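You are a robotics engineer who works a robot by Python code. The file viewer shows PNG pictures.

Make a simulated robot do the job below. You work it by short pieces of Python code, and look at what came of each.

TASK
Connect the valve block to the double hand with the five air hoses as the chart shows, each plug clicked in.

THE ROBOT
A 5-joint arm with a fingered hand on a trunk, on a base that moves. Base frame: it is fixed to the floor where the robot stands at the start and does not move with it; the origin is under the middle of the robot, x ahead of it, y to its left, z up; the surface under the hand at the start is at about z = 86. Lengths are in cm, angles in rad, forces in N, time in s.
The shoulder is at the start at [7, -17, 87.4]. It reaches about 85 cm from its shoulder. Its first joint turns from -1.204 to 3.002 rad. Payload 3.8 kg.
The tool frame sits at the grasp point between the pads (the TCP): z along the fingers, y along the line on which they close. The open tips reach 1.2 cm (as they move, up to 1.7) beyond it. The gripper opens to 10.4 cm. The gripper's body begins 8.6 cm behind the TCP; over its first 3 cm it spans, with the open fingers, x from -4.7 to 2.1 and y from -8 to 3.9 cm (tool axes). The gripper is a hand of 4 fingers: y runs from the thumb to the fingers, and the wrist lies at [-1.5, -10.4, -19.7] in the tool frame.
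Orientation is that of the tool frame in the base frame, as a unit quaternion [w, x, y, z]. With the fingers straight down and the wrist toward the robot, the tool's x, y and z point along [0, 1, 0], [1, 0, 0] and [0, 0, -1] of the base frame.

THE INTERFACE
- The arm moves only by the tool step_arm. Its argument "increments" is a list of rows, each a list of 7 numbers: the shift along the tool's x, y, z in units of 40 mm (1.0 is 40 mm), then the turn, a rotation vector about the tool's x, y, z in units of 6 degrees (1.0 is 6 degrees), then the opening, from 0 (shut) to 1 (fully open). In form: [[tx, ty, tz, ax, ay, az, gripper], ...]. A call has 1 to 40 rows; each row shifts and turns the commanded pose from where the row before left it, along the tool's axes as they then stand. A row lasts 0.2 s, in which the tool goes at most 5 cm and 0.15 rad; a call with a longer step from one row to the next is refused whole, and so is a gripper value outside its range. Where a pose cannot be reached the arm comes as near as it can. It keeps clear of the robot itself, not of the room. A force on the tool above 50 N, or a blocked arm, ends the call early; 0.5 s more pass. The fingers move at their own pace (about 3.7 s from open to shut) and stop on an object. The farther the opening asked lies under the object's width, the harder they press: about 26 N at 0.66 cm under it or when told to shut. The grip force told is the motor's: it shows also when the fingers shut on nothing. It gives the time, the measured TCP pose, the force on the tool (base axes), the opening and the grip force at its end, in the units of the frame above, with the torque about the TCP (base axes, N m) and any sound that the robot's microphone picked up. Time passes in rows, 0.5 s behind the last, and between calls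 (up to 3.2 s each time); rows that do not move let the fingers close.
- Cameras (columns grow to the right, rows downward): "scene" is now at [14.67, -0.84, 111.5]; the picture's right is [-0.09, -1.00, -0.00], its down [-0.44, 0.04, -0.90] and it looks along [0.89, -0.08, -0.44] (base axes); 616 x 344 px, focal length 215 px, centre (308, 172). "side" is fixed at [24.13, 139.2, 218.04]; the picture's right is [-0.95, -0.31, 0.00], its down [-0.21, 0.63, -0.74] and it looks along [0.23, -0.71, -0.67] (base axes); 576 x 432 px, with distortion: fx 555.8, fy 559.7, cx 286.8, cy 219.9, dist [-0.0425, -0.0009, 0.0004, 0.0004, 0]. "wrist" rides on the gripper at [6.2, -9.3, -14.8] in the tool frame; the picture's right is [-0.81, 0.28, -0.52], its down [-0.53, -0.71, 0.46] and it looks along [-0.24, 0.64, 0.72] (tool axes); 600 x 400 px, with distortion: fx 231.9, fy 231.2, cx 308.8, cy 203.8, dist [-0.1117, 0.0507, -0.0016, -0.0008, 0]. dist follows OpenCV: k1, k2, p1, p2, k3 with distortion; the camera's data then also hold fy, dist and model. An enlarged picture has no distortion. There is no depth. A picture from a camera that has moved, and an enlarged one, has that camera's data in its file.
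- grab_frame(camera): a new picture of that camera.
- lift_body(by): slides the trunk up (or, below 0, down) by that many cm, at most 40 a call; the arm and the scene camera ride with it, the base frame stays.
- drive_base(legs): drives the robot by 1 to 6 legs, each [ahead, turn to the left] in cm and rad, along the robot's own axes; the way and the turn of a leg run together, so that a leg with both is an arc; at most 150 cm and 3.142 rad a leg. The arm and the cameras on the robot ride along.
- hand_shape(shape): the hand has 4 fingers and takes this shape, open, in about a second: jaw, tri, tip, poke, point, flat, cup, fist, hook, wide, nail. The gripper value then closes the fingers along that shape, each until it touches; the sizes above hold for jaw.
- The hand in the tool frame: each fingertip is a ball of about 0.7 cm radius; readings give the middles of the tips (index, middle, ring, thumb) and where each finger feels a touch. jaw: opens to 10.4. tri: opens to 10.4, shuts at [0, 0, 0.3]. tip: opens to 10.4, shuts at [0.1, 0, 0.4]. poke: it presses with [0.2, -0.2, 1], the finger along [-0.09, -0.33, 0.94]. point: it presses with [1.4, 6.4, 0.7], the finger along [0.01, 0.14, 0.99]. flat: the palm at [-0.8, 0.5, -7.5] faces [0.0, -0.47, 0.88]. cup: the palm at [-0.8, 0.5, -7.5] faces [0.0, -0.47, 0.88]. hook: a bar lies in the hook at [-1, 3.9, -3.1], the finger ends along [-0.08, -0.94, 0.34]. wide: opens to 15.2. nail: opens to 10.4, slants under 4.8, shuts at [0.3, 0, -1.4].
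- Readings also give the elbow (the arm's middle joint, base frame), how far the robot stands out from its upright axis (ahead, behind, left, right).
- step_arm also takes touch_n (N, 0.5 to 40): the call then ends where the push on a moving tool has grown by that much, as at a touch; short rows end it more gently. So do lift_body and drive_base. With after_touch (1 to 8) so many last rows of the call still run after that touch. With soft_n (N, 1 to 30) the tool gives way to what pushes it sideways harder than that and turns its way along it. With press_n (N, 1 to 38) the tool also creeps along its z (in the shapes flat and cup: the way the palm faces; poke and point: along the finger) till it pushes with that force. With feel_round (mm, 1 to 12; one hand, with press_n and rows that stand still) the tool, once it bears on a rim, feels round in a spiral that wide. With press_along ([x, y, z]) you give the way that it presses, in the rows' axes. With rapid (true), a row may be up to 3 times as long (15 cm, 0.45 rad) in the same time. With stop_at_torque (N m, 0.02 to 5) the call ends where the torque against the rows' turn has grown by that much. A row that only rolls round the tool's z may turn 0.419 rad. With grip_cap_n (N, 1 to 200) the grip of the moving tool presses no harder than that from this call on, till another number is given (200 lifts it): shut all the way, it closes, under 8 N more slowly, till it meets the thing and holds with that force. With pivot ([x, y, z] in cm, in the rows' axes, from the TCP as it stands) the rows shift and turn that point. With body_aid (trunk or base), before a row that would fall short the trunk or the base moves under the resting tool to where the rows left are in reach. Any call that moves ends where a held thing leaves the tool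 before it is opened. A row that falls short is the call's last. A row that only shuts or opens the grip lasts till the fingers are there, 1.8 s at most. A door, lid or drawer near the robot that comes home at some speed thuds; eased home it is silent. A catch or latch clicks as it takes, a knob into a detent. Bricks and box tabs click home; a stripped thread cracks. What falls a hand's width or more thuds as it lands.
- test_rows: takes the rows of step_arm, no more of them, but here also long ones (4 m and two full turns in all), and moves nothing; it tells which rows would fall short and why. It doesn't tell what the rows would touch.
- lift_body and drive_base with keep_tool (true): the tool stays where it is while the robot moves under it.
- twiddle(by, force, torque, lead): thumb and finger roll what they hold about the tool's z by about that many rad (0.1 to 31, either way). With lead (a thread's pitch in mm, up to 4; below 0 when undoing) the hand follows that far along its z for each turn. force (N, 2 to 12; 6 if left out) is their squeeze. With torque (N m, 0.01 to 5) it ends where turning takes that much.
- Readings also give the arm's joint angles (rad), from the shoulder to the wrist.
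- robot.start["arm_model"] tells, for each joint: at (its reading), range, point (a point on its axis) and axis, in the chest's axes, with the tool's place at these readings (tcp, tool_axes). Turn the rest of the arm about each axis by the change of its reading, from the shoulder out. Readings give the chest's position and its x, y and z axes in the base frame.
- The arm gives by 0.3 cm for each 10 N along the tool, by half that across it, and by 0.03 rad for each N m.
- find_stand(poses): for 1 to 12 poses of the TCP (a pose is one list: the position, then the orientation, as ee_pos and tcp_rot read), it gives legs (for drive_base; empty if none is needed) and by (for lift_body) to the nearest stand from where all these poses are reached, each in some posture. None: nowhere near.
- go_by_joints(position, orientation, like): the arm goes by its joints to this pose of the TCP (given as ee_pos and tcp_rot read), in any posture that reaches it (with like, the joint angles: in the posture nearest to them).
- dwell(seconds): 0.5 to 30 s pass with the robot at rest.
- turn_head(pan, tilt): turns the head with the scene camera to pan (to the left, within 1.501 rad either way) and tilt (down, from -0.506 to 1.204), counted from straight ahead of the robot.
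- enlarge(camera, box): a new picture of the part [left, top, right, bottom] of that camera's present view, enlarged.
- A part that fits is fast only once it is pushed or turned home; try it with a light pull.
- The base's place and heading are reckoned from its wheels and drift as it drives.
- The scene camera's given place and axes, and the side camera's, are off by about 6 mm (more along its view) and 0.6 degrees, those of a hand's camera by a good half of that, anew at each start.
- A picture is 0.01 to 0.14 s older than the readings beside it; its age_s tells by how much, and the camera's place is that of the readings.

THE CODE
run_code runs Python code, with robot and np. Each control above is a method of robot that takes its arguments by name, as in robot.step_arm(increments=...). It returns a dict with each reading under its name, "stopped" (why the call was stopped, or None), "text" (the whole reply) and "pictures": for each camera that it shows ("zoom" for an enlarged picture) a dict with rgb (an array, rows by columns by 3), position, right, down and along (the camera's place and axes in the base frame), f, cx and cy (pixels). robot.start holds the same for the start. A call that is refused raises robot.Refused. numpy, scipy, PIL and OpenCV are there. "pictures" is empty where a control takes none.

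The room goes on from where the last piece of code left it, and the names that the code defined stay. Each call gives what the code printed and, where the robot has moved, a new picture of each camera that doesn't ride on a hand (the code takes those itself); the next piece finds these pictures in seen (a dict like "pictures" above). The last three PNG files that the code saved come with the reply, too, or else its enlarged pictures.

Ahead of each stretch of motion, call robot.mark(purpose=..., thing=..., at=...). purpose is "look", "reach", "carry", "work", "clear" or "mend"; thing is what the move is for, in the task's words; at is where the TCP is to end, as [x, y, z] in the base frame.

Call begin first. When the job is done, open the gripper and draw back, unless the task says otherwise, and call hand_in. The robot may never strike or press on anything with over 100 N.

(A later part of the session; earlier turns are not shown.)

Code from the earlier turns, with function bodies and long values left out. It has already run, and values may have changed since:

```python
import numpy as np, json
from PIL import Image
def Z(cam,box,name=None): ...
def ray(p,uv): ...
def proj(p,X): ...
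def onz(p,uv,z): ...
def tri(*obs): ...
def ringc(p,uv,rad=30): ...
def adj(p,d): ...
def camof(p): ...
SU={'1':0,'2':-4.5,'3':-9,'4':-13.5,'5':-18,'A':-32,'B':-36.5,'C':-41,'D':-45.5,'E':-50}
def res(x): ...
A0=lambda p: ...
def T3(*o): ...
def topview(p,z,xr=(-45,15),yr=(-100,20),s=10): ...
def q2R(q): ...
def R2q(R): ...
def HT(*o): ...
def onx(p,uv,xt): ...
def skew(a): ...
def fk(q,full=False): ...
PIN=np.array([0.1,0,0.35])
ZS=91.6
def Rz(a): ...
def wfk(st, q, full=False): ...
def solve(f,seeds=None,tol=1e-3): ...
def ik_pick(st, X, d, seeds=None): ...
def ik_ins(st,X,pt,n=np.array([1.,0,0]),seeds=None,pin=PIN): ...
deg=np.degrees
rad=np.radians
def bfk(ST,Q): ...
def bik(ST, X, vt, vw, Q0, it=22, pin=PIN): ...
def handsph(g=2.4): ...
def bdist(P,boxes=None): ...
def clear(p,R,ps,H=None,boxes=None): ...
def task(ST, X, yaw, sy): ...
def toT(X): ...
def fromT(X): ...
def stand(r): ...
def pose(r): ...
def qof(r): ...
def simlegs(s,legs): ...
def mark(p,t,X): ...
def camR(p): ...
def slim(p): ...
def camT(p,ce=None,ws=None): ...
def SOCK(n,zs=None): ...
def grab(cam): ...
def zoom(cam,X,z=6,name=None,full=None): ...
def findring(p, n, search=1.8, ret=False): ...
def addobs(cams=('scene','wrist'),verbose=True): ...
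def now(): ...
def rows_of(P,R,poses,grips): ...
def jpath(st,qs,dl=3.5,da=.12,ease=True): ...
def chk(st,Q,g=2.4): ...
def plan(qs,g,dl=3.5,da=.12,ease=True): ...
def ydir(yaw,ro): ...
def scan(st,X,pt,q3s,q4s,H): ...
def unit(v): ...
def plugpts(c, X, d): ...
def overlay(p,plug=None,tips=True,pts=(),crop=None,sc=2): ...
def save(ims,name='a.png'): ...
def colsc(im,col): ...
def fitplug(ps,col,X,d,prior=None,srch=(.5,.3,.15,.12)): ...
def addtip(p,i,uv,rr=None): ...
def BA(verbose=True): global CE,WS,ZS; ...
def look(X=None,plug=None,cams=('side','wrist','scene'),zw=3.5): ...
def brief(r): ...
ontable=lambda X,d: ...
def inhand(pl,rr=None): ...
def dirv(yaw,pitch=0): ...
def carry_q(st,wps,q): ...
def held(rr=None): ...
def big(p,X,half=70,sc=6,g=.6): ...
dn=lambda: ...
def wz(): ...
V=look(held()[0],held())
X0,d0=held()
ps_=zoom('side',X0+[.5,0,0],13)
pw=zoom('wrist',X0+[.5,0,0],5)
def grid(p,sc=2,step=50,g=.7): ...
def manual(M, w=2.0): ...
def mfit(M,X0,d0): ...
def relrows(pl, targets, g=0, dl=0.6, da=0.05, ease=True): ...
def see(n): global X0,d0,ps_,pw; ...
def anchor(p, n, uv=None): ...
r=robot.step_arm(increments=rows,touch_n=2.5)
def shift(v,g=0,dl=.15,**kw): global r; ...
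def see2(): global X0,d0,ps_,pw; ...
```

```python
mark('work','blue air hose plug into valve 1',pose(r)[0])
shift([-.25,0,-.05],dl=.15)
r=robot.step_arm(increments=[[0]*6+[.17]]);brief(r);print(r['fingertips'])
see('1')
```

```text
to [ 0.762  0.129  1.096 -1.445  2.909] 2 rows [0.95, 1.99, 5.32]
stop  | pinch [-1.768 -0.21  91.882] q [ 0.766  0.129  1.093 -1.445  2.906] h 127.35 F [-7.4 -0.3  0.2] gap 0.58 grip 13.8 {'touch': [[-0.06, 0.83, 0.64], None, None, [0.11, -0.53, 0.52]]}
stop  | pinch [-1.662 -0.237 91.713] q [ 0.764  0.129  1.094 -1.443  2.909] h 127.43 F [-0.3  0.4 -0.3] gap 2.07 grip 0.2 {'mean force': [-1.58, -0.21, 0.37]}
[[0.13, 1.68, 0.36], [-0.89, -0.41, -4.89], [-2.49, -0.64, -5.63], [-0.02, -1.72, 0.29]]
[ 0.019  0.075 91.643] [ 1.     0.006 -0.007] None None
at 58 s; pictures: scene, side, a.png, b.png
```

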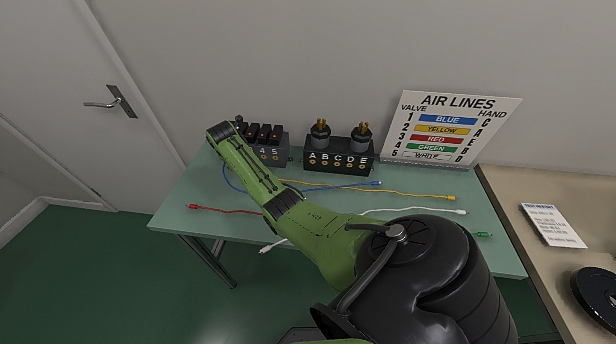

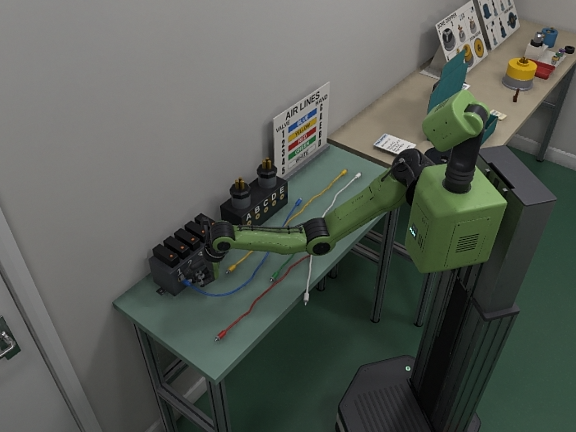

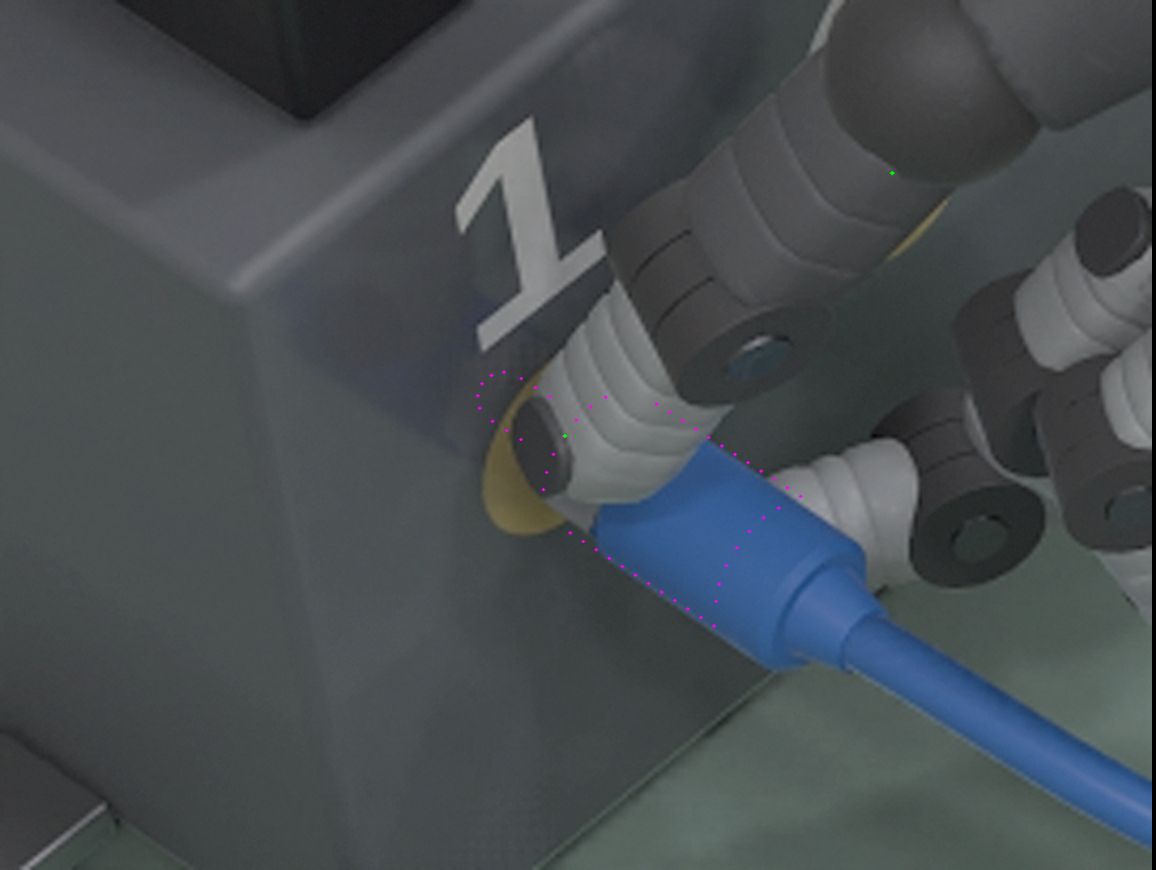

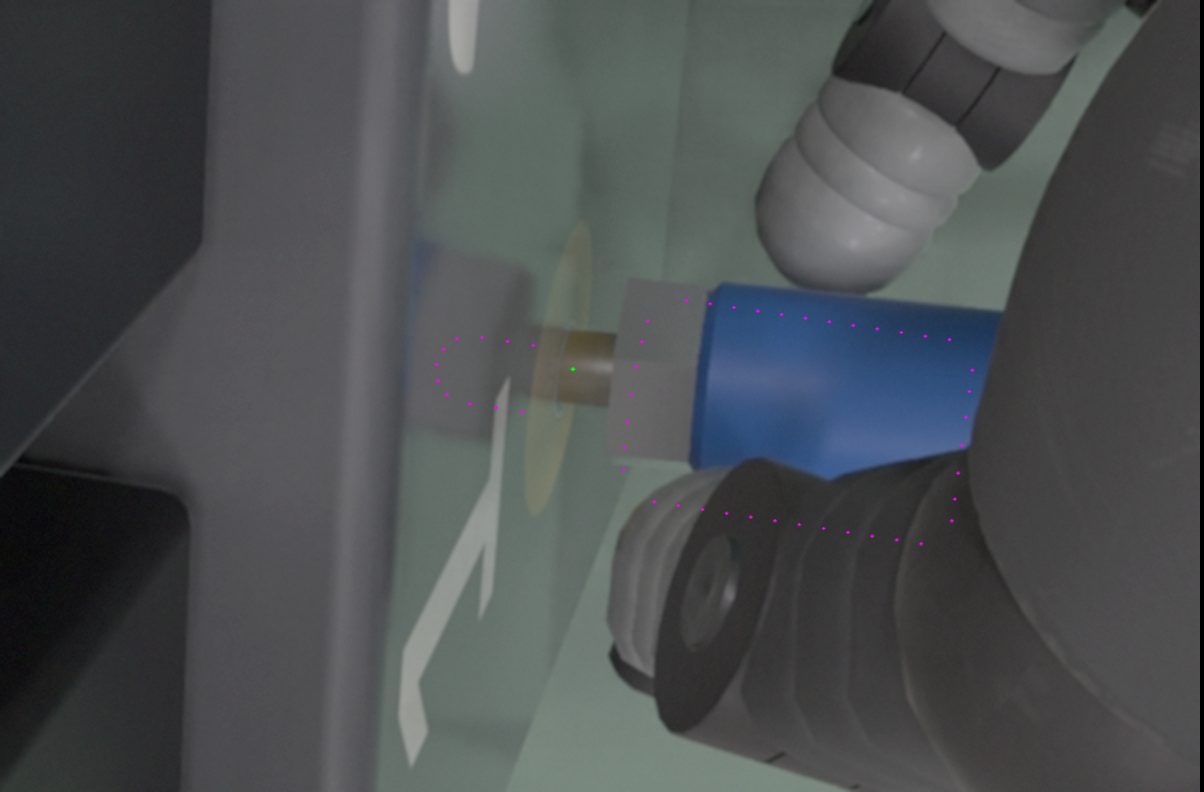

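```python
anchor(pw,'1',(559/2,369/2))
M=[(ps_,-3.5,(866,640))];fm=manual(M)
thru=lambda n:(lambda X,d:(X-d*(X[0]/d[0])-SOCK(n))[1:]/.02)
pl=fitplug([pw],'blue',SOCK('1')+[-.45,0,0],dirv(2),prior=lambda X,d:np.r_[fm(X,d),thru('1')(X,d)],srch=(.3,.15,.12))
def inhand_cam(pl,p):
    # plug in the tool frame, by the (anchored) wrist picture alone
    c=camT(p);c0=camT(grab('wrist'));return inhand((pl[0]-c['position']+c0['position'],pl[1]))
HX,Hd=inhand_cam(pl,pw)
print('behind the body, tool frame',HX-3.8*Hd)
save([overlay(p,pl,crop=pl[0]-pl[1]*1.2,pts=[pl[0]-3.5*pl[1]]) for p in(ps_,pw)])
```

```text
anchor wrist [-0.103 -0.005 -0.021]
plug [-0.471 -0.021 91.488] yaw 0.8 pitch 4.5 n [23] med 0.22 [-0.21]
in hand: hex front [ 1.06  -0.094  1.265] dir [ 0.858 -0.189  0.477] alpha 29.1 beta -10.9 ahead of pinch 1.28 axis off [-0.137  0.147  0.305]
behind the body, tool frame [-2.202  0.624 -0.548]
at 58 s; pictures: a.png
```

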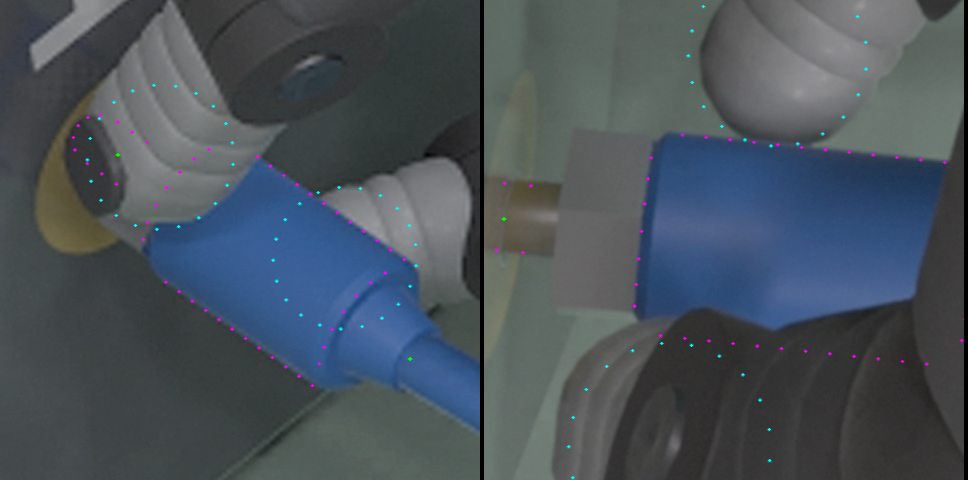

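```python
def toolrows(pt,dt,targets,g,dl=.5,da=.05,ease=False):
    P,R=pose(r);st=stand(r);Pf,Rf=wfk(st,qof(r))
    return relrows((P+Rf@pt,Rf@dt),targets,g,dl,da,ease)
a=rad(27);dt=np.array([np.cos(a),0,np.sin(a)]);wt=np.array([-np.sin(a),0,np.cos(a)]);pt=np.array([.03,0,.4])-.12*wt
X,d=held();Xb=X-3.85*d
rows,end=toolrows(pt,dt,[(Xb,dirv(0))],.19,dl=.7)
r=robot.step_arm(increments=rows,touch_n=5);brief(r)
r=robot.step_arm(increments=[[0]*6+[0]]*2,grip_cap_n=12);brief(r);print(r['fingertips'])
P,R=pose(r);HX=R.T@(X-P);Hd=R.T@d
see2()
```

```text
to [ 0.657  0.11   1.248 -1.424  2.811] 4 rows [1.51, 2.54, 5.68]
stop  | pinch [-4.008 -0.107 91.122] q [ 0.66   0.112  1.239 -1.422  2.812] h 127.43 F [-0.2 -0.8  0. ] gap 2.04 grip 0.0 {}
stop  | pinch [-3.971 -0.03  91.142] q [ 0.661  0.112  1.237 -1.422  2.812] h 127.43 F [-1.8 -0.1 -0.5] gap 0.0 grip 10.4 {'mean force': [-0.47, -0.22, 0.16], 'touch': [[0.22, 0.24, 0.37], None, None, [0.11, -0.54, 0.4]]}
[[0.18, 0.73, 0.5], [-0.79, -0.42, -5.52], [-2.46, -0.59, -6.32], [0.04, -1.1, 0.33]]
[-0.368 -0.016 91.509] [0.997 0.014 0.078]
at 61 s; pictures: scene, side, a.png
```

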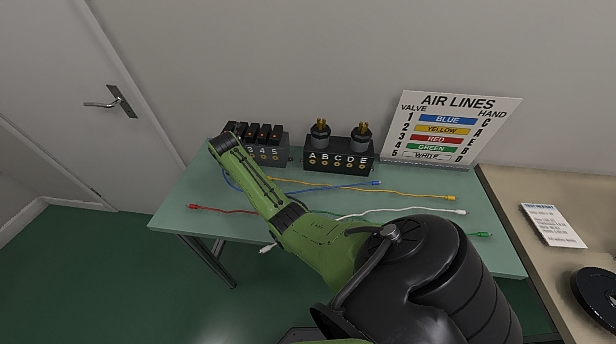

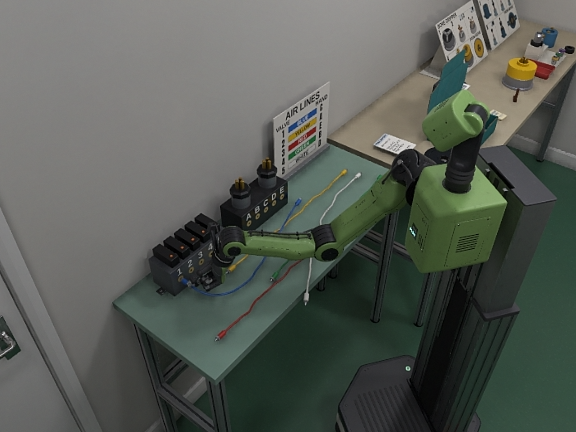

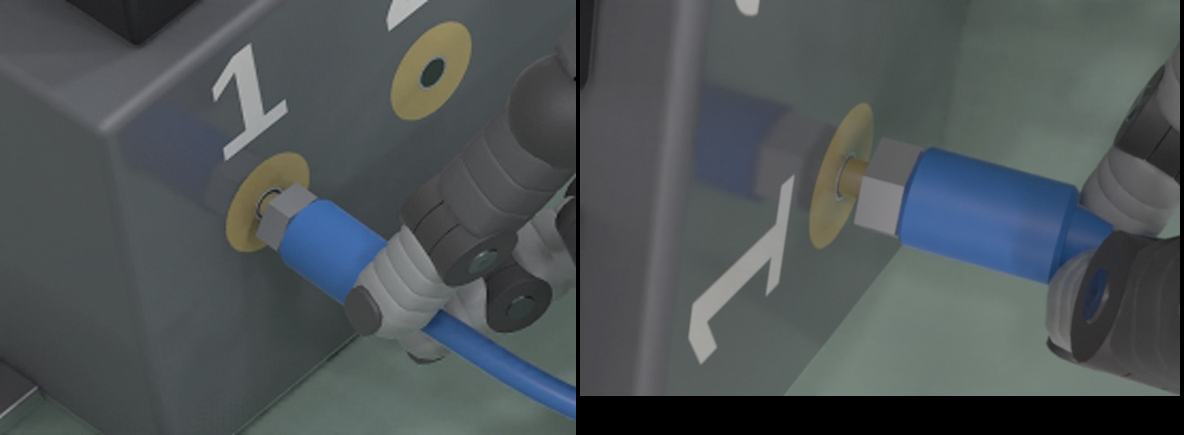

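```python
shift([.95,.03,.25],dl=.14,touch_n=22,grip_cap_n=24);print(r['text']);see2()
```

```text
to [ 0.692  0.121  1.192 -1.418  2.802] 8 rows [2.37, 2.97, 6.04]
stop  | pinch [-3.792  0.086 91.388] q [ 0.679  0.115  1.213 -1.428  2.803] h 127.32 F [-13.   -0.7  -0.2] gap 0.0 grip 24.1 {'touch': [[0.18, 0.33, 0.54], None, None, [0.08, -0.55, 0.33]]}
clock: 62.8
ee_pos: [86.85, 42.13, 91.53]
tcp_rot: [-0.431, 0.818, -0.259, 0.28]
force: [-12.5, 3.7, -0.2]
wrist_torque: [0.0, 0.04, 0.01]
finger_gap: 0.0
gripper_force: 24.1
shape: tip
fingertips: [[0.18, 0.73, 0.5], [-0.8, -0.16, -5.96], [-2.47, -0.36, -6.57], [0.03, -0.94, 0.33]]
touch: [[0.18, 0.33, 0.54], -, -, [0.08, -0.55, 0.33]]
joint angles: [0.679, 0.115, 0.0, 1.213, 0.0, -1.428, 2.803]
elbow: [50.06, 23.19, 102.81]
joints allow a turn about the tool's z of: [0.0, 0.0]
trunk travel left (down, up): [-72.6, 21.4]
robot x, y, heading: [13.41, 23.79, 0.584]
stands out: [73.4, 27.2, 30.9, 30.9]
chest position: [13.31, 23.85, 127.32]
chest axes: [[0.8357, 0.5493, 0.0012], [-0.5492, 0.8357, -0.0015], [-0.0018, 0.0006, 1.0]]
head pan, tilt: [-0.799, 0.85]
[-0.187  0.114 91.744] [0.997 0.017 0.075]
at 63 s; pictures: scene, side, a.png
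```

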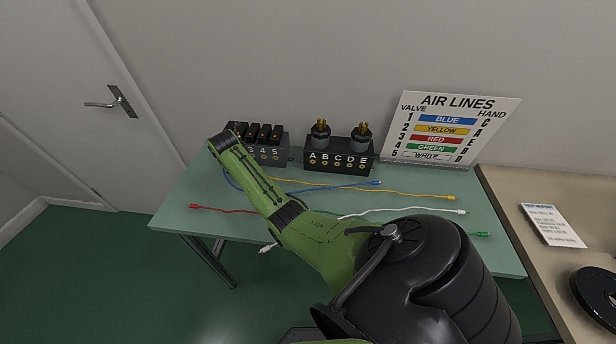

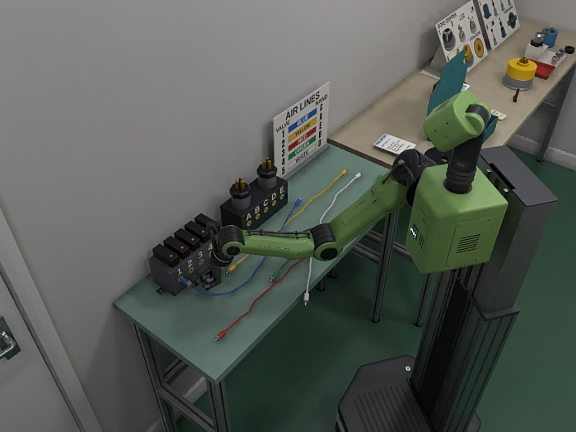

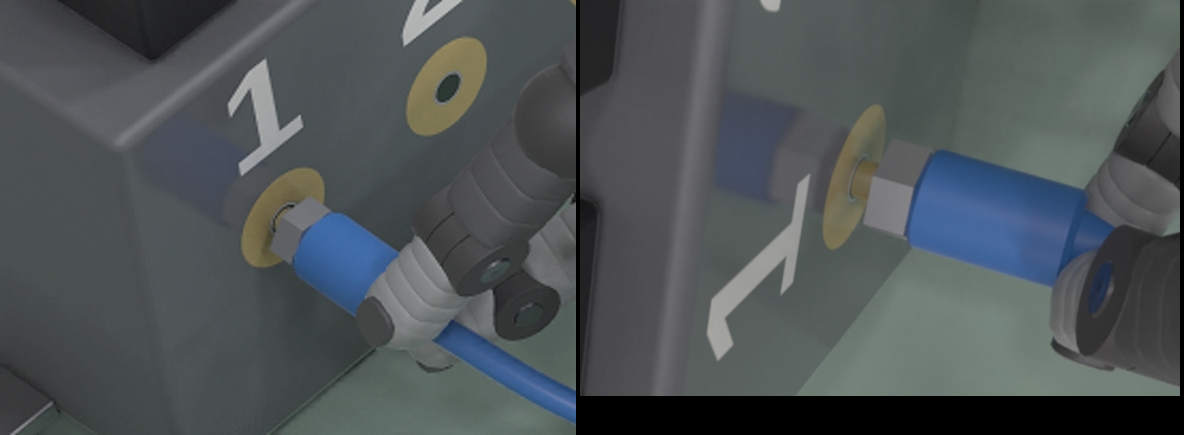

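```python
shift([.65,0,0],dl=.11,touch_n=13);see2()
```

```text
to [ 0.698  0.121  1.179 -1.42   2.796] 6 rows [2.48, 3.0, 6.09]
stop  | pinch [-3.363 -0.016 91.414] q [ 0.7    0.12   1.178 -1.426  2.796] h 127.32 F [-17.6  -1.   -0.8] gap 0.0 grip 23.7 {'touch': [[0.27, 0.35, 0.42], None, None, [0.09, -0.53, 0.36]], 'heard': 'snap'}
[ 0.243  0.024 91.759] [0.997 0.02  0.071]
at 64 s; pictures: scene, side, a.png
```

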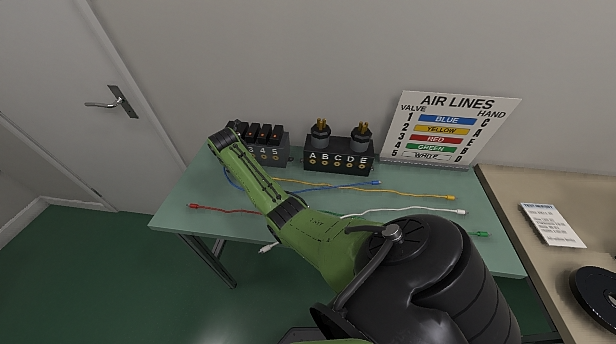

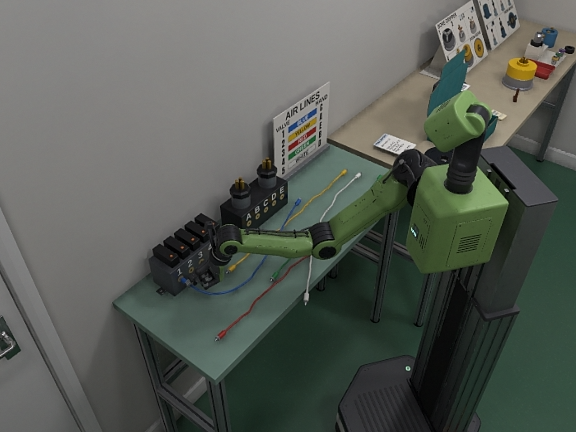

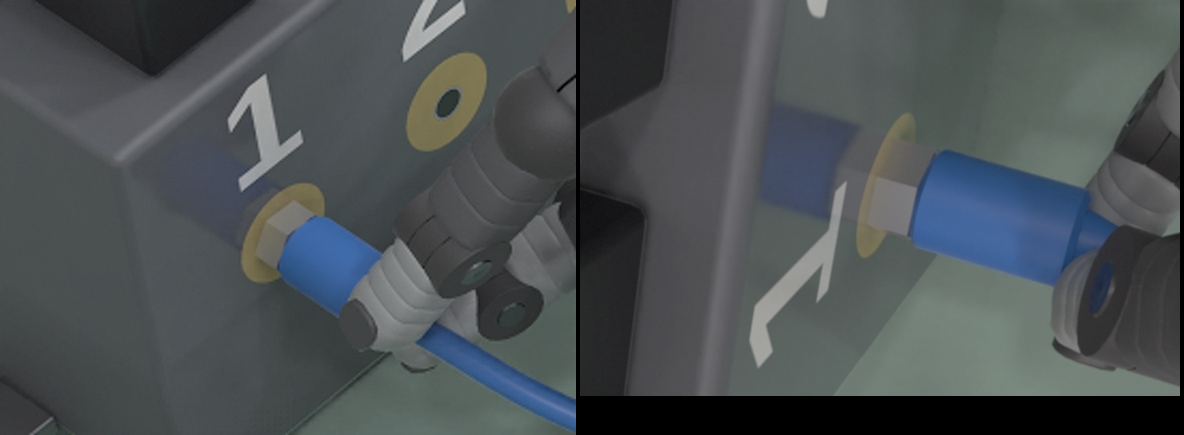

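```python
shift([-1.3,0,0],dl=.3,hold=1);see2()
Image.fromarray(zoom('side',[-12,-35,87],2.2)['rgb']).resize((1152,870),Image.BICUBIC).save('b.png')
```

```text
to [ 0.661  0.107  1.245 -1.44   2.809] 5 rows [3.07, 2.95, 6.64]
stop  | pinch [-3.652 -0.002 91.241] q [ 0.674  0.113  1.225 -1.422  2.81 ] h 127.3 F [ 2.1 -1.2  0.9] gap 0.0 grip 23.8 {'touch': [[0.3, 0.22, 0.4], None, None, [0.3, -0.48, 0.34]]}
[-0.048  0.004 91.605] [0.997 0.011 0.077]
at 66 s; pictures: scene, side, a.png, b.png
```

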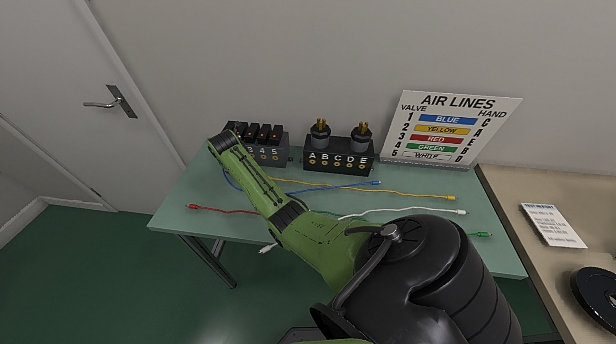

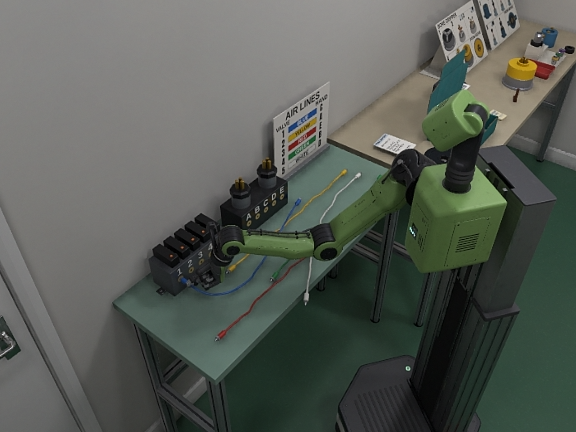

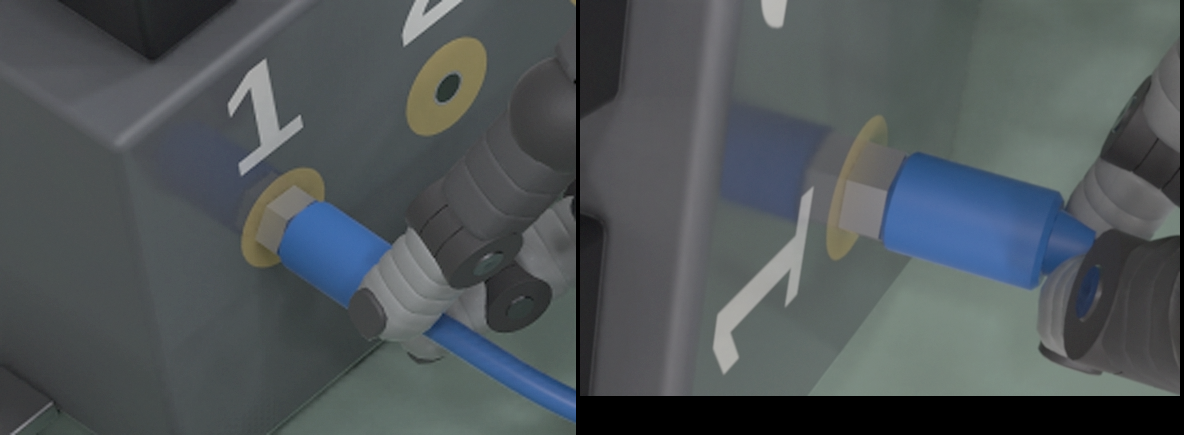

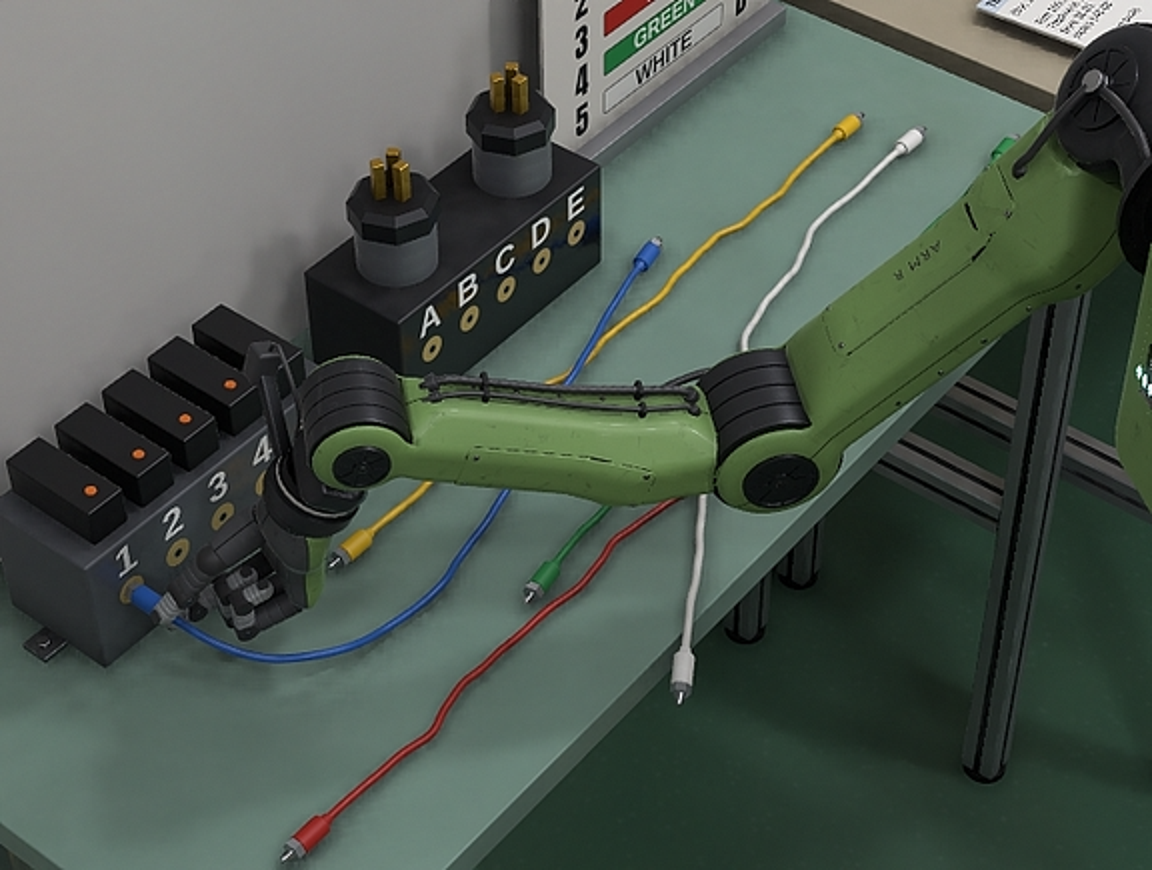

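```python
def handsph(g=2.4):
    y=g/2+.7
    L=[]
    def cap(a,b,ra,rb,n):
        for t in np.linspace(0,1,n):L.append(np.r_[(1-t)*np.array(a)+t*np.array(b),(1-t)*ra+t*rb])
    k=(y-1.4)/4.4
    DIP=(.35,np.interp(g,[0,1.4,6.8,10.4],[1.6,2.2,4.3,5.1]),-1.05);PIP=(.7,np.interp(g,[0,1.4,6.8,10.4],[2.7,3.1,4.4,4.3]),-3.5)
    cap((.1,y,.35),DIP,.7,.8,3);cap(DIP,PIP,.8,.9,3);cap(PIP,(1.1,2.6,-8.2),.9,1.3,4)
    IP=(.1,-2.6-2.9*k,-1.5);MC=(.3,-3.3-1.1*k,-5.)
    cap((0,-y,.3),IP,.75,1.,3);cap(IP,MC,1.,1.3,4);cap(MC,(0,-2.9,-8.5),1.4,2,3)
    cap((-1.3,3.1,-3.6),(-1.1,.6,-3.1),.9,.85,3);cap((-3.6,2.6,-4.2),(-3,.3,-3.8),.95,.9,3)
    cap((-3.6,2.6,-4.2),(-3.5,2.2,-8.8),.95,1.2,3);cap((-1.3,3.1,-3.6),(-1.2,2.7,-8.2),.9,1.3,3)
    cap((0,0,-10.8),(-.3,-4.5,-13),2.2,2.4,3);cap((-2.6,0,-10.8),(-2.4,-4.5,-13),2.2,2.4,3)
    cap((-1.5,-6.3,-14.2),(-1.5,-10.4,-19.7),3.8,4.8,3)
    L.append(np.array([6.5,-10.1,-15.8,2.2]))
    return np.array(L)
HS=handsph()
PLUGGED=['1']
def plugclear(st,Q,g=2.0,skip=()):
    p,R,ps,_=bfk(np.tile(st,(len(Q),1)),np.array(Q));H=handsph(g);P=p[:,None]+np.einsum('nij,kj->nki',R,H[:,:3]);out={}
    for n in PLUGGED:
        if n in skip:continue
        sg=-1 if n in '12345' else 1
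        C=np.array([[-s_,SU[n]+sg*max(s_-3.5,0)**2/22,ZS-max(s_-3.5,0)**2/35,.8 if s_<2.8 else .35] for s_ in np.arange(0,10,.5)])
        out[n]=round(float((np.linalg.norm(P[:,:,None]-C[:,:3],axis=-1)-C[:,3]-H[:,3][:,None]).min()),2)
    return {k:v for k,v in out.items() if v<3}
ontable=lambda X,d:[(X[2]-86.78)/.02,d[2]/.01]
def measure(col,Xg,yaw,cams=('side','scene','wrist'),prior=ontable):
    global V
    Xg=np.r_[Xg,86.8] if len(Xg)==2 else np.array(Xg,float)
    V={c:zoom(c,Xg-1.5*dirv(yaw),{'side':8,'scene':8,'wrist':4}[c]) for c in cams};V={c:p for c,p in V.items() if p}
    pl=fitplug(list(V.values()),col,Xg,dirv(yaw),prior=prior,srch=(.7,.4,.25,.15,.12))
    save([overlay(p,pl,crop=pl[0]-1.3*pl[1]) for p in V.values()]);return pl
def pickq(st,pl,dz,dyaw=0,ro=-1.5,s_=2.05,q=None,back=0):
    X,d=pl;yaw=np.arctan2(d[1],d[0])+rad(dyaw);yy=yaw if d[1]>0 else yaw+np.pi
    Xp=X-s_*d+[-back,0,dz]
    q,c=ik_pick(st,Xp,ydir(yy,rad(ro)),[np.array([.4,.4,1.5,-1.3,.6]) if q is None else q])
    R=wfk(st,q)[1];print('  pick',Xp,q,'c=%.3f alpha=%.0f'%(c,deg(np.arcsin(R[2,0]))),chk(st,[q],2.7),plugclear(st,[q],2.7));return q
py=measure('yellow',(-6.15,-14),90,cams=('side','wrist'))
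st=stand(r)
for dy in(0,-4,-8):
    q=pickq(st,py,.25,dy);P,R=wfk(st,q);HX=R.T@(py[0]+[0,0,.2]-P);Hd=R.T@py[1]
    qq=carry_q(st,[(SOCK('2')+[-3,0,0],0),(SOCK('2')+[-.4,0,0],-9)],qof(r));print(plugclear(st,qq))
```

```text
plug [ -6.105 -14.119  86.702] yaw 89.8 pitch 0.1 n [31, 31] med 0.09 [-0.208 -0.164]
  pick [ -6.113 -16.169  86.949] [ 0.291  0.365  1.685 -1.42   1.013] c=0.000 alpha=15 [0.2, 1.7, 3.69] {}
   (array([-3.   , -4.5  , 91.532]), 0) [ 0.764  0.156  1.177 -1.771  2.558] c=0.000 roll 41 [3.92, 4.45, 6.33]
   (array([-0.4  , -4.5  , 91.532]), -9) [ 0.824  0.169  1.052 -1.692  2.704] c=0.000 roll 43 [1.62, 2.0, 4.84]
{'1': 1.68}
  pick [ -6.113 -16.169  86.949] [ 0.256  0.375  1.711 -1.38   1.131] c=0.000 alpha=19 [0.2, 1.76, 3.97] {}
   (array([-3.   , -4.5  , 91.532]), 0) [ 0.735  0.15   1.222 -1.753  2.68 ] c=0.000 roll 44 [3.86, 4.68, 7.02]
   (array([-0.4  , -4.5  , 91.532]), -9) [ 0.789  0.163  1.106 -1.672  2.828] c=0.000 roll 47 [1.54, 2.07, 5.49]
{'1': 1.79}
  pick [ -6.113 -16.169  86.949] [ 0.202  0.39   1.743 -1.304  1.276] c=0.000 alpha=26 [0.2, 1.9, 4.37] {}
   (array([-3.   , -4.5  , 91.532]), 0) [ 0.685  0.143  1.294 -1.709  2.833] c=0.000 roll 49 [3.77, 4.42, 7.95]
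   (array([-0.4  , -4.5  , 91.532]), -9) [ 0.743  0.159  1.175 -1.635  2.962] c=0.080 roll 51 [1.39, 2.12, 6.19]
{'1': 2.02}
at 66 s; pictures: a.png
```

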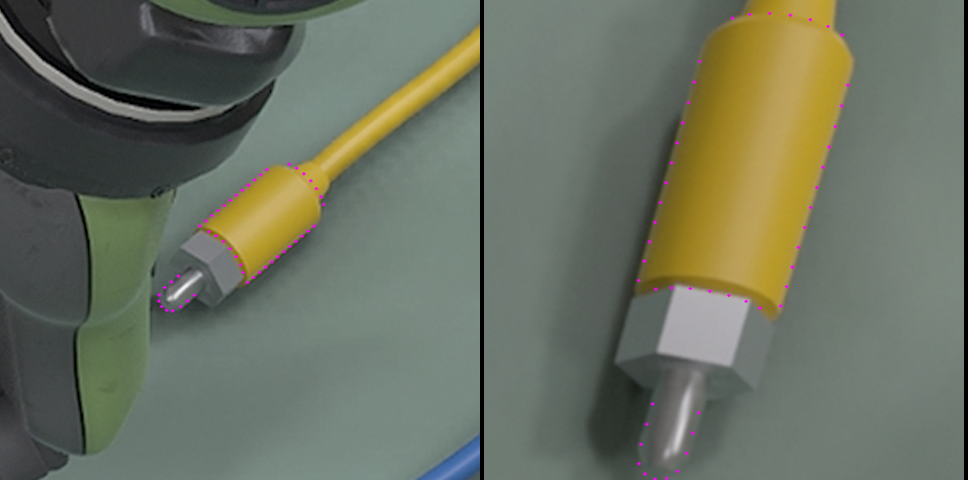

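```python
def away(st,dist=(1.6,4.),up=(0,1.5),back=(.2,1.)):
    q=qof(r);P,R=wfk(st,q);w=R[:,2].copy();w[0]=0;w=unit(w);dt=R.T@[1,0,0];out=[]
    for a,u,b_ in zip(dist,up,back):
        q,c=ik_ins(st,P+R@PIN-a*w+[-b_,0,u],dt,np.array([1.,0,0]),[q]);out.append(q)
    return out
def rel(qs,g,dl=3.5,da=.12,ease=True,skip=(),test=True):
    st=stand(r);q=qof(r);Q=jpath(st,[q]+list(qs),dl,da,ease);P,R=wfk(st,q)
    rows=rows_of(P,R,[wfk(st,q) for q in Q],np.broadcast_to(g,len(Q)));gg=max(1.4,float(np.max(g))*10.4)
    print(len(rows),'rows; clear',chk(st,Q,gg),plugclear(st,Q,gg,skip),robot.test_rows(increments=rows[:40])['text'].split('\n')[0] if test else '');return rows
qa=away(st);qm=pickq(st,py,8,-30,ro=-15,back=1.5);qh=pickq(st,py,2.6);qg=pickq(st,py,.45,q=qh)
rows=rel(qa+[qm,qh,qg],.26,dl=2.6,da=.13)
print([ (lambda p,R:(p+R@PIN).round(1).tolist())(*wfk(st,q)) for q in jpath(st,[qof(r)]+qa+[qm,qh,qg],2.6,.13)])
```

```text
pick [ -7.613 -16.169  94.699] [ 0.427  0.36   1.82  -1.868  1.539] c=0.000 alpha=21 [4.39, 3.55, 7.57] {}
  pick [ -6.113 -16.169  89.299] [ 0.327  0.371  1.726 -1.508  0.99 ] c=0.000 alpha=13 [2.55, 1.7, 4.35] {}
  pick [ -6.113 -16.169  87.149] [ 0.294  0.366  1.689 -1.428  1.011] c=0.000 alpha=15 [0.4, 1.7, 3.71] {}
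21 rows; clear [0.4, 1.67, 3.71] {'1': 0.92} every row is in reach
[[-3.9, -0.6, 91.7], [-4.2, -1.9, 93.0], [-4.8, -3.3, 94.9], [-4.8, -5.2, 96.4], [-4.8, -6.9, 97.2], [-5.0, -8.2, 97.6], [-5.1, -9.3, 97.8], [-5.3, -10.4, 97.8], [-5.6, -11.4, 97.7], [-5.9, -12.4, 97.4], [-6.2, -13.4, 97.0], [-6.6, -14.3, 96.4], [-7.1, -15.3, 95.7], [-7.6, -16.2, 94.7], [-7.9, -16.7, 93.7], [-7.8, -16.8, 93.0], [-7.5, -16.7, 92.2], [-7.0, -16.5, 91.4], [-6.3, -16.2, 89.8], [-6.1, -16.2, 88.0], [-6.1, -16.2, 87.1]]
at 66 s; pictures: scene, side
```

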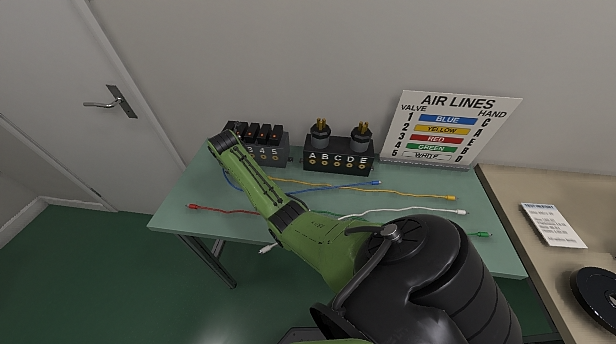

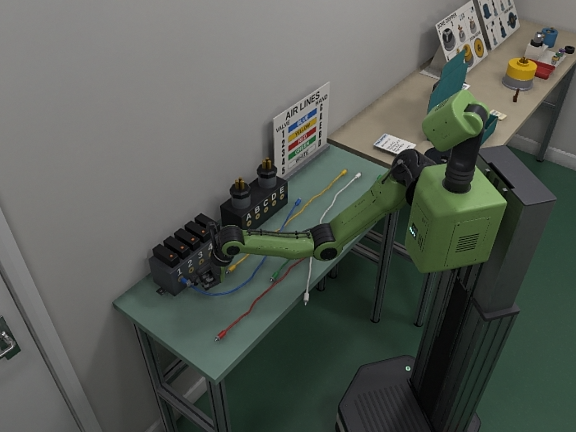

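```python
qh=pickq(st,py,3.2);qg=pickq(st,py,1.5,q=qh)
rows=rel(qa+[qm,qh,qg],.26,dl=2.6,da=.13)
mark('clear','blue air hose',wfk(st,qa[-1])[0])
r=robot.step_arm(increments=[[0]*6+[.22]]);brief(r)
mark('reach','yellow air hose plug',wfk(st,qg)[0]-[0,0,1.3])
r=robot.step_arm(increments=rows);brief(r)
addobs();BA(False)
py=measure('yellow',py[0],90,cams=('side','wrist'));inhand(py);
```

```text
pick [ -6.113 -16.169  89.899] [ 0.336  0.373  1.735 -1.53   0.984] c=0.000 alpha=13 [2.57, 1.7, 4.65] {}
  pick [ -6.113 -16.169  88.199] [ 0.31   0.369  1.708 -1.467  1.001] c=0.000 alpha=14 [1.45, 1.7, 3.93] {}
20 rows; clear [1.45, 1.67, 3.93] {'1': 0.93} every row is in reach
stop  | pinch [-3.734  0.076 91.281] q [ 0.672  0.113  1.225 -1.422  2.81 ] h 127.3 F [-0.9 -0.3 -0.1] gap 2.54 grip 0.1 {'mean force': [0.9, -0.65, 0.04]}
stop  | pinch [ -6.015 -15.967  88.333] q [ 0.319  0.367  1.703 -1.478  0.988] h 127.3 F [-0.2 -0.4 -0.3] gap 2.82 grip 0.0 {}
scene {'1': ([0.04, 0.02], 1.11, 42), '3': ([0.05, 0.02], 1.1, 53)}
scene {'A': ([0.03, 0.01], 1.11, 63), 'B': ([0.02, 0.01], 1.11, 63), 'C': ([0.01, 0.0], 1.11, 57), 'D': ([0.01, 0.01], 1.11, 63), 'E': ([0.0, 0.0], 1.1, 63)}
wrist {'1': ([0.26, -0.01], 1.12, 42), '2': ([0.24, -0.01], 1.12, 63), '3': ([0.22, -0.01], 1.12, 63), '4': ([0.2, -0.01], 1.12, 63)}
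wrist {}
cost 18.8 136 ZS 91.57 W [90.659 40.998 -0.343]
plug [ -6.147 -14.005  86.796] yaw 90.1 pitch -0.1 n [31, 25] med 0.14 [-0.12  -0.247]
in hand: hex front [ 1.717 -0.132  2.326] dir [0.972 0.    0.236] alpha 13.6 beta 0.0 ahead of pinch 2.04 axis off [-0.363 -0.133  1.496]
at 72 s; pictures: scene, side, a.png
```

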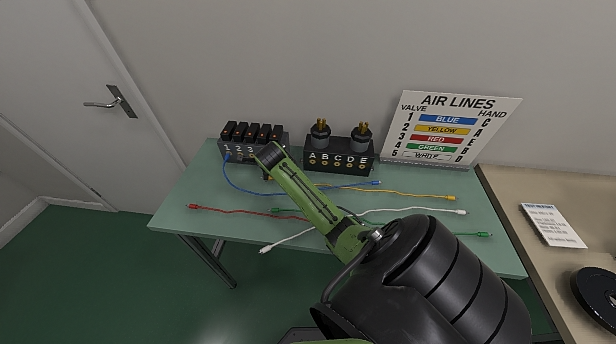

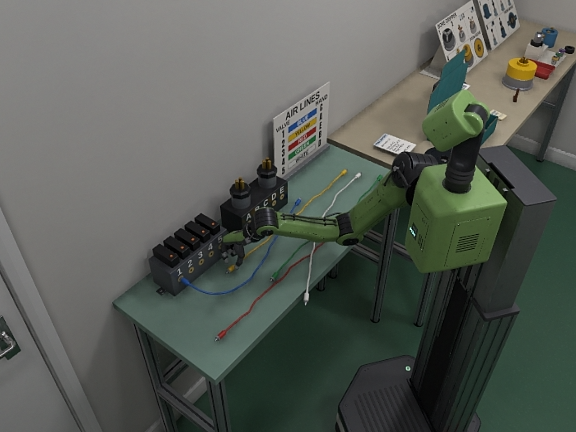

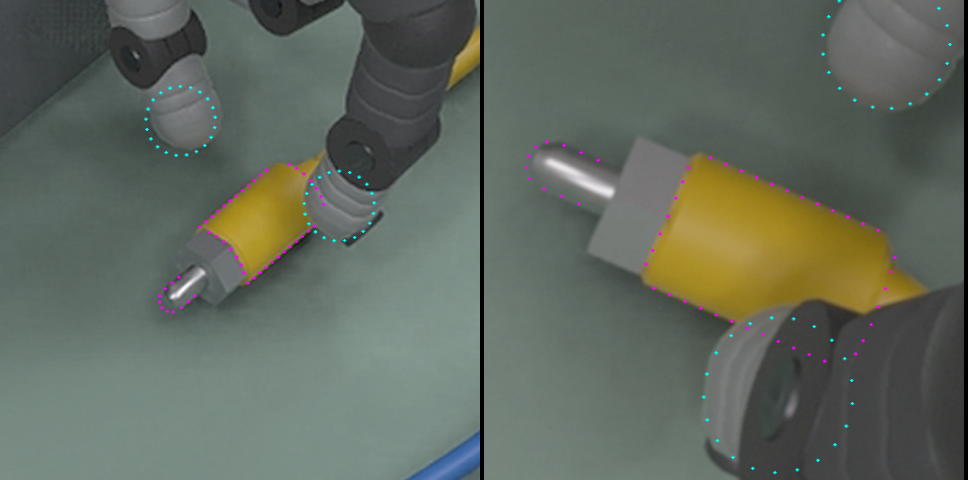

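```python
def grasp(pl,col,dyaw=0,cap=5,s_=2.0,ro=-1.5,g=.24,press=3.5):
    global r,HX,Hd
    st=stand(r);qg=pickq(st,pl,.3,dyaw,q=qof(r),s_=s_,ro=ro)
    mark('reach',col+' air hose plug',wfk(st,qg)[0])
    r=robot.step_arm(increments=rel([qg],g,dl=.5,ease=False,test=False),touch_n=4);brief(r)
    if r['stopped'] and (pose(r)[0]+pose(r)[1]@PIN)[2]>87.35: print('touched too high');return False
    r=robot.step_arm(increments=[[0]*6+[g]]*3,press_n=press,press_along=dn());brief(r)
    r=robot.step_arm(increments=[[0]*6+[0]]*3,press_n=press,press_along=dn(),grip_cap_n=cap);brief(r);print(r['fingertips'])
    P,R=pose(r);HX=R.T@(pl[0]-P);Hd=R.T@pl[1];s=(HX-PIN)@Hd;HX=np.array([.03,-.08,.45])+s*Hd
    return True
def lift(dz=1.8,g=0,**kw):
    global r
    st=stand(r);q=qof(r);P,R=wfk(st,q)
    q1,c=ik_ins(st,P+R@HX+[0,0,dz],Hd,R@Hd,[q],pin=HX)
    Q=[q+(q1-q)*t for t in(.2,.55,1)]
    r=robot.step_arm(increments=rows_of(P,R,[wfk(st,q) for q in Q],[g]*3),**kw);brief(r);print(r['fingertips'])
if grasp(py,'yellow'):
    mark('carry','yellow air hose plug to valve 2',SOCK('2')+[-4.5,0,0])
    lift()
V=look(held()[0],held())
```

```text
pick [ -6.143 -16.005  87.099] [ 0.297  0.362  1.684 -1.424  1.004] c=0.000 alpha=15 [0.35, 1.73, 3.7] {}
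3 rows; clear [0.35, 1.71, 3.7] {} 
stop  | pinch [ -5.929 -15.979  87.218] q [ 0.295  0.363  1.686 -1.419  1.009] h 127.3 F [ 0.4 -0.2  0.7] gap 2.65 grip 0.0 {}
stop  | pinch [ -6.016 -16.18   86.838] q [ 0.29   0.365  1.681 -1.405  1.011] h 127.37 F [0.1 0.6 4.1] gap 2.71 grip 0.1 {'mean force': [-0.07, -0.23, 1.01], 'touch': [[-0.42, 2.0, 1.07], None, None, None]}
stop  | pinch [ -5.925 -16.105  86.978] q [ 0.288  0.367  1.682 -1.407  1.011] h 127.36 F [0.8 0.3 4.6] gap 1.02 grip 4.4 {'mean force': [0.75, -0.49, 3.4], 'touch': [[-0.12, 0.94, 0.67], None, None, [0.03, -0.7, 0.41]]}
[[0.13, 1.26, 0.43], [-0.94, -0.41, -5.45], [-2.43, -0.66, -6.19], [-0.04, -1.23, 0.26]]
stop  | pinch [ -5.97  -16.123  88.457] q [ 0.302  0.372  1.721 -1.457  1.007] h 127.36 F [-0.2 -0.6 -0.8] gap 1.18 grip 2.9 {'touch': [[0.01, 0.84, 0.5], None, None, [0.03, -0.71, 0.46]]}
[[0.02, 1.32, 0.48], [-0.94, -0.41, -5.45], [-2.41, -0.57, -6.19], [-0.04, -1.23, 0.26]]
at 77 s; pictures: scene, side, a.png
```

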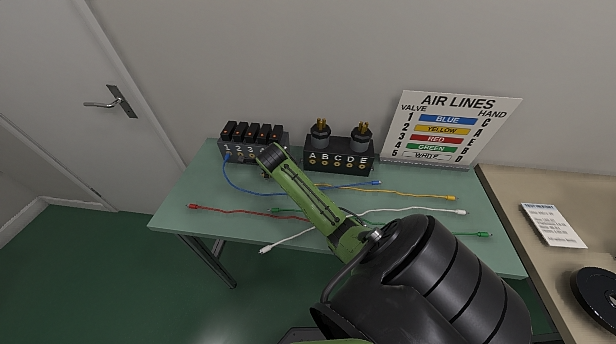

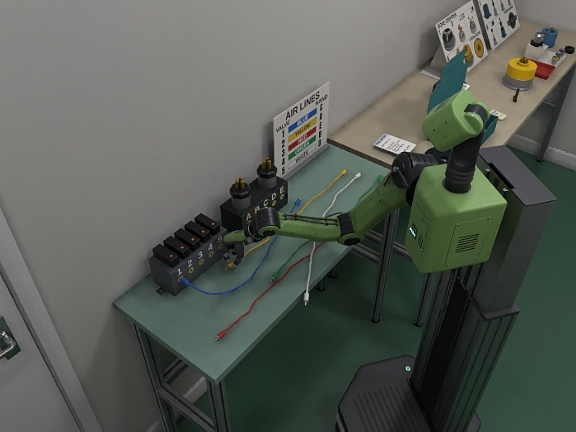

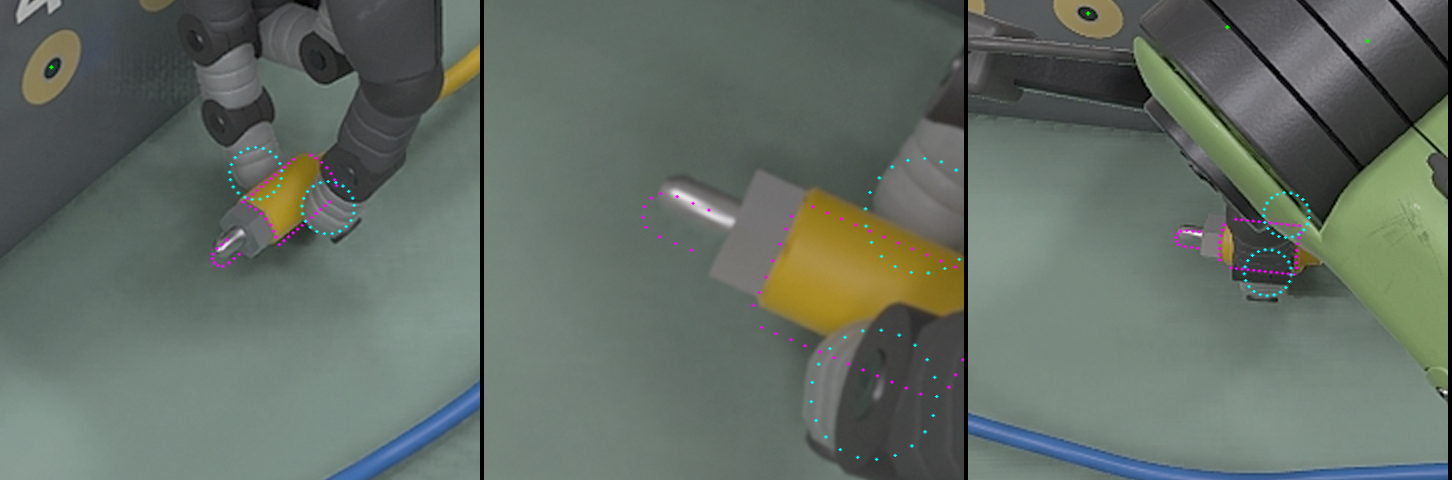

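```python
pl=fitplug([V['side'],V['wrist']],'yellow',*held(),prior=lambda X,d:np.r_[(X-held()[0])/.15,d[2]/.02]);HX,Hd=inhand(pl)
st=stand(r)
qs=carry_q(st,[((-5,-9.5,94.5),62),((-3.6,-5.5,93.3),15),(SOCK('2')+[-2.8,-.25,0],-7)],qof(r))
rows=rel(qs,0,dl=1.8,da=.1)
mark('carry','yellow air hose plug to valve 2',wfk(st,qs[-1])[0])
r=robot.step_arm(increments=rows,grip_cap_n=8);brief(r);print(r['fingertips'])
see('2')
```

```text
plug [ -5.839 -14.118  88.427] yaw 88.3 pitch 0.1 n [14, 24] med 0.32 [ 0.583 -0.402]
in hand: hex front [2.033 0.128 0.887] dir [0.967 0.027 0.253] alpha 14.6 beta 1.6 ahead of pinch 2.01 axis off [-0.01   0.073  0.03 ]
   ((-5, -9.5, 94.5), 62) [ 0.636  0.286  1.506 -1.852  1.375] c=0.000 roll 20 [2.94, 1.55, 4.73]
   ((-3.6, -5.5, 93.3), 15) [ 0.751  0.186  1.269 -1.853  2.249] c=0.000 roll 36 [4.11, 3.61, 5.76]
   (array([-2.8  , -4.75 , 91.573]), -7) [ 0.732  0.152  1.225 -1.74   2.675] c=0.000 roll 44 [3.93, 4.46, 6.81]
21 rows; clear [2.15, 1.06, 3.68] {'1': 2.47} every row is in reach
stop  | pinch [-4.627 -4.62  91.621] q [ 0.728  0.152  1.23  -1.74   2.677] h 127.36 F [-1.   0.3  1.1] gap 0.89 grip 3.1 {'touch': [[0.0, 0.82, 0.52], None, None, [0.05, -0.71, 0.55]]}
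[[0.02, 1.32, 0.48], [-0.92, -0.41, -5.51], [-2.41, -0.57, -6.19], [-0.04, -1.23, 0.26]]
[-2.638 -4.899 91.55 ] [ 0.992 -0.124  0.002] (array([166.391, 163.881]), array([-0.021, -0.009]), np.float64(1.1068972278854912), 63) (array([109.629, 156.756]), array([-0.137,  0.1  ]), np.float64(1.0961818821041578), 63)
at 83 s; pictures: scene, side, a.png, b.png
```

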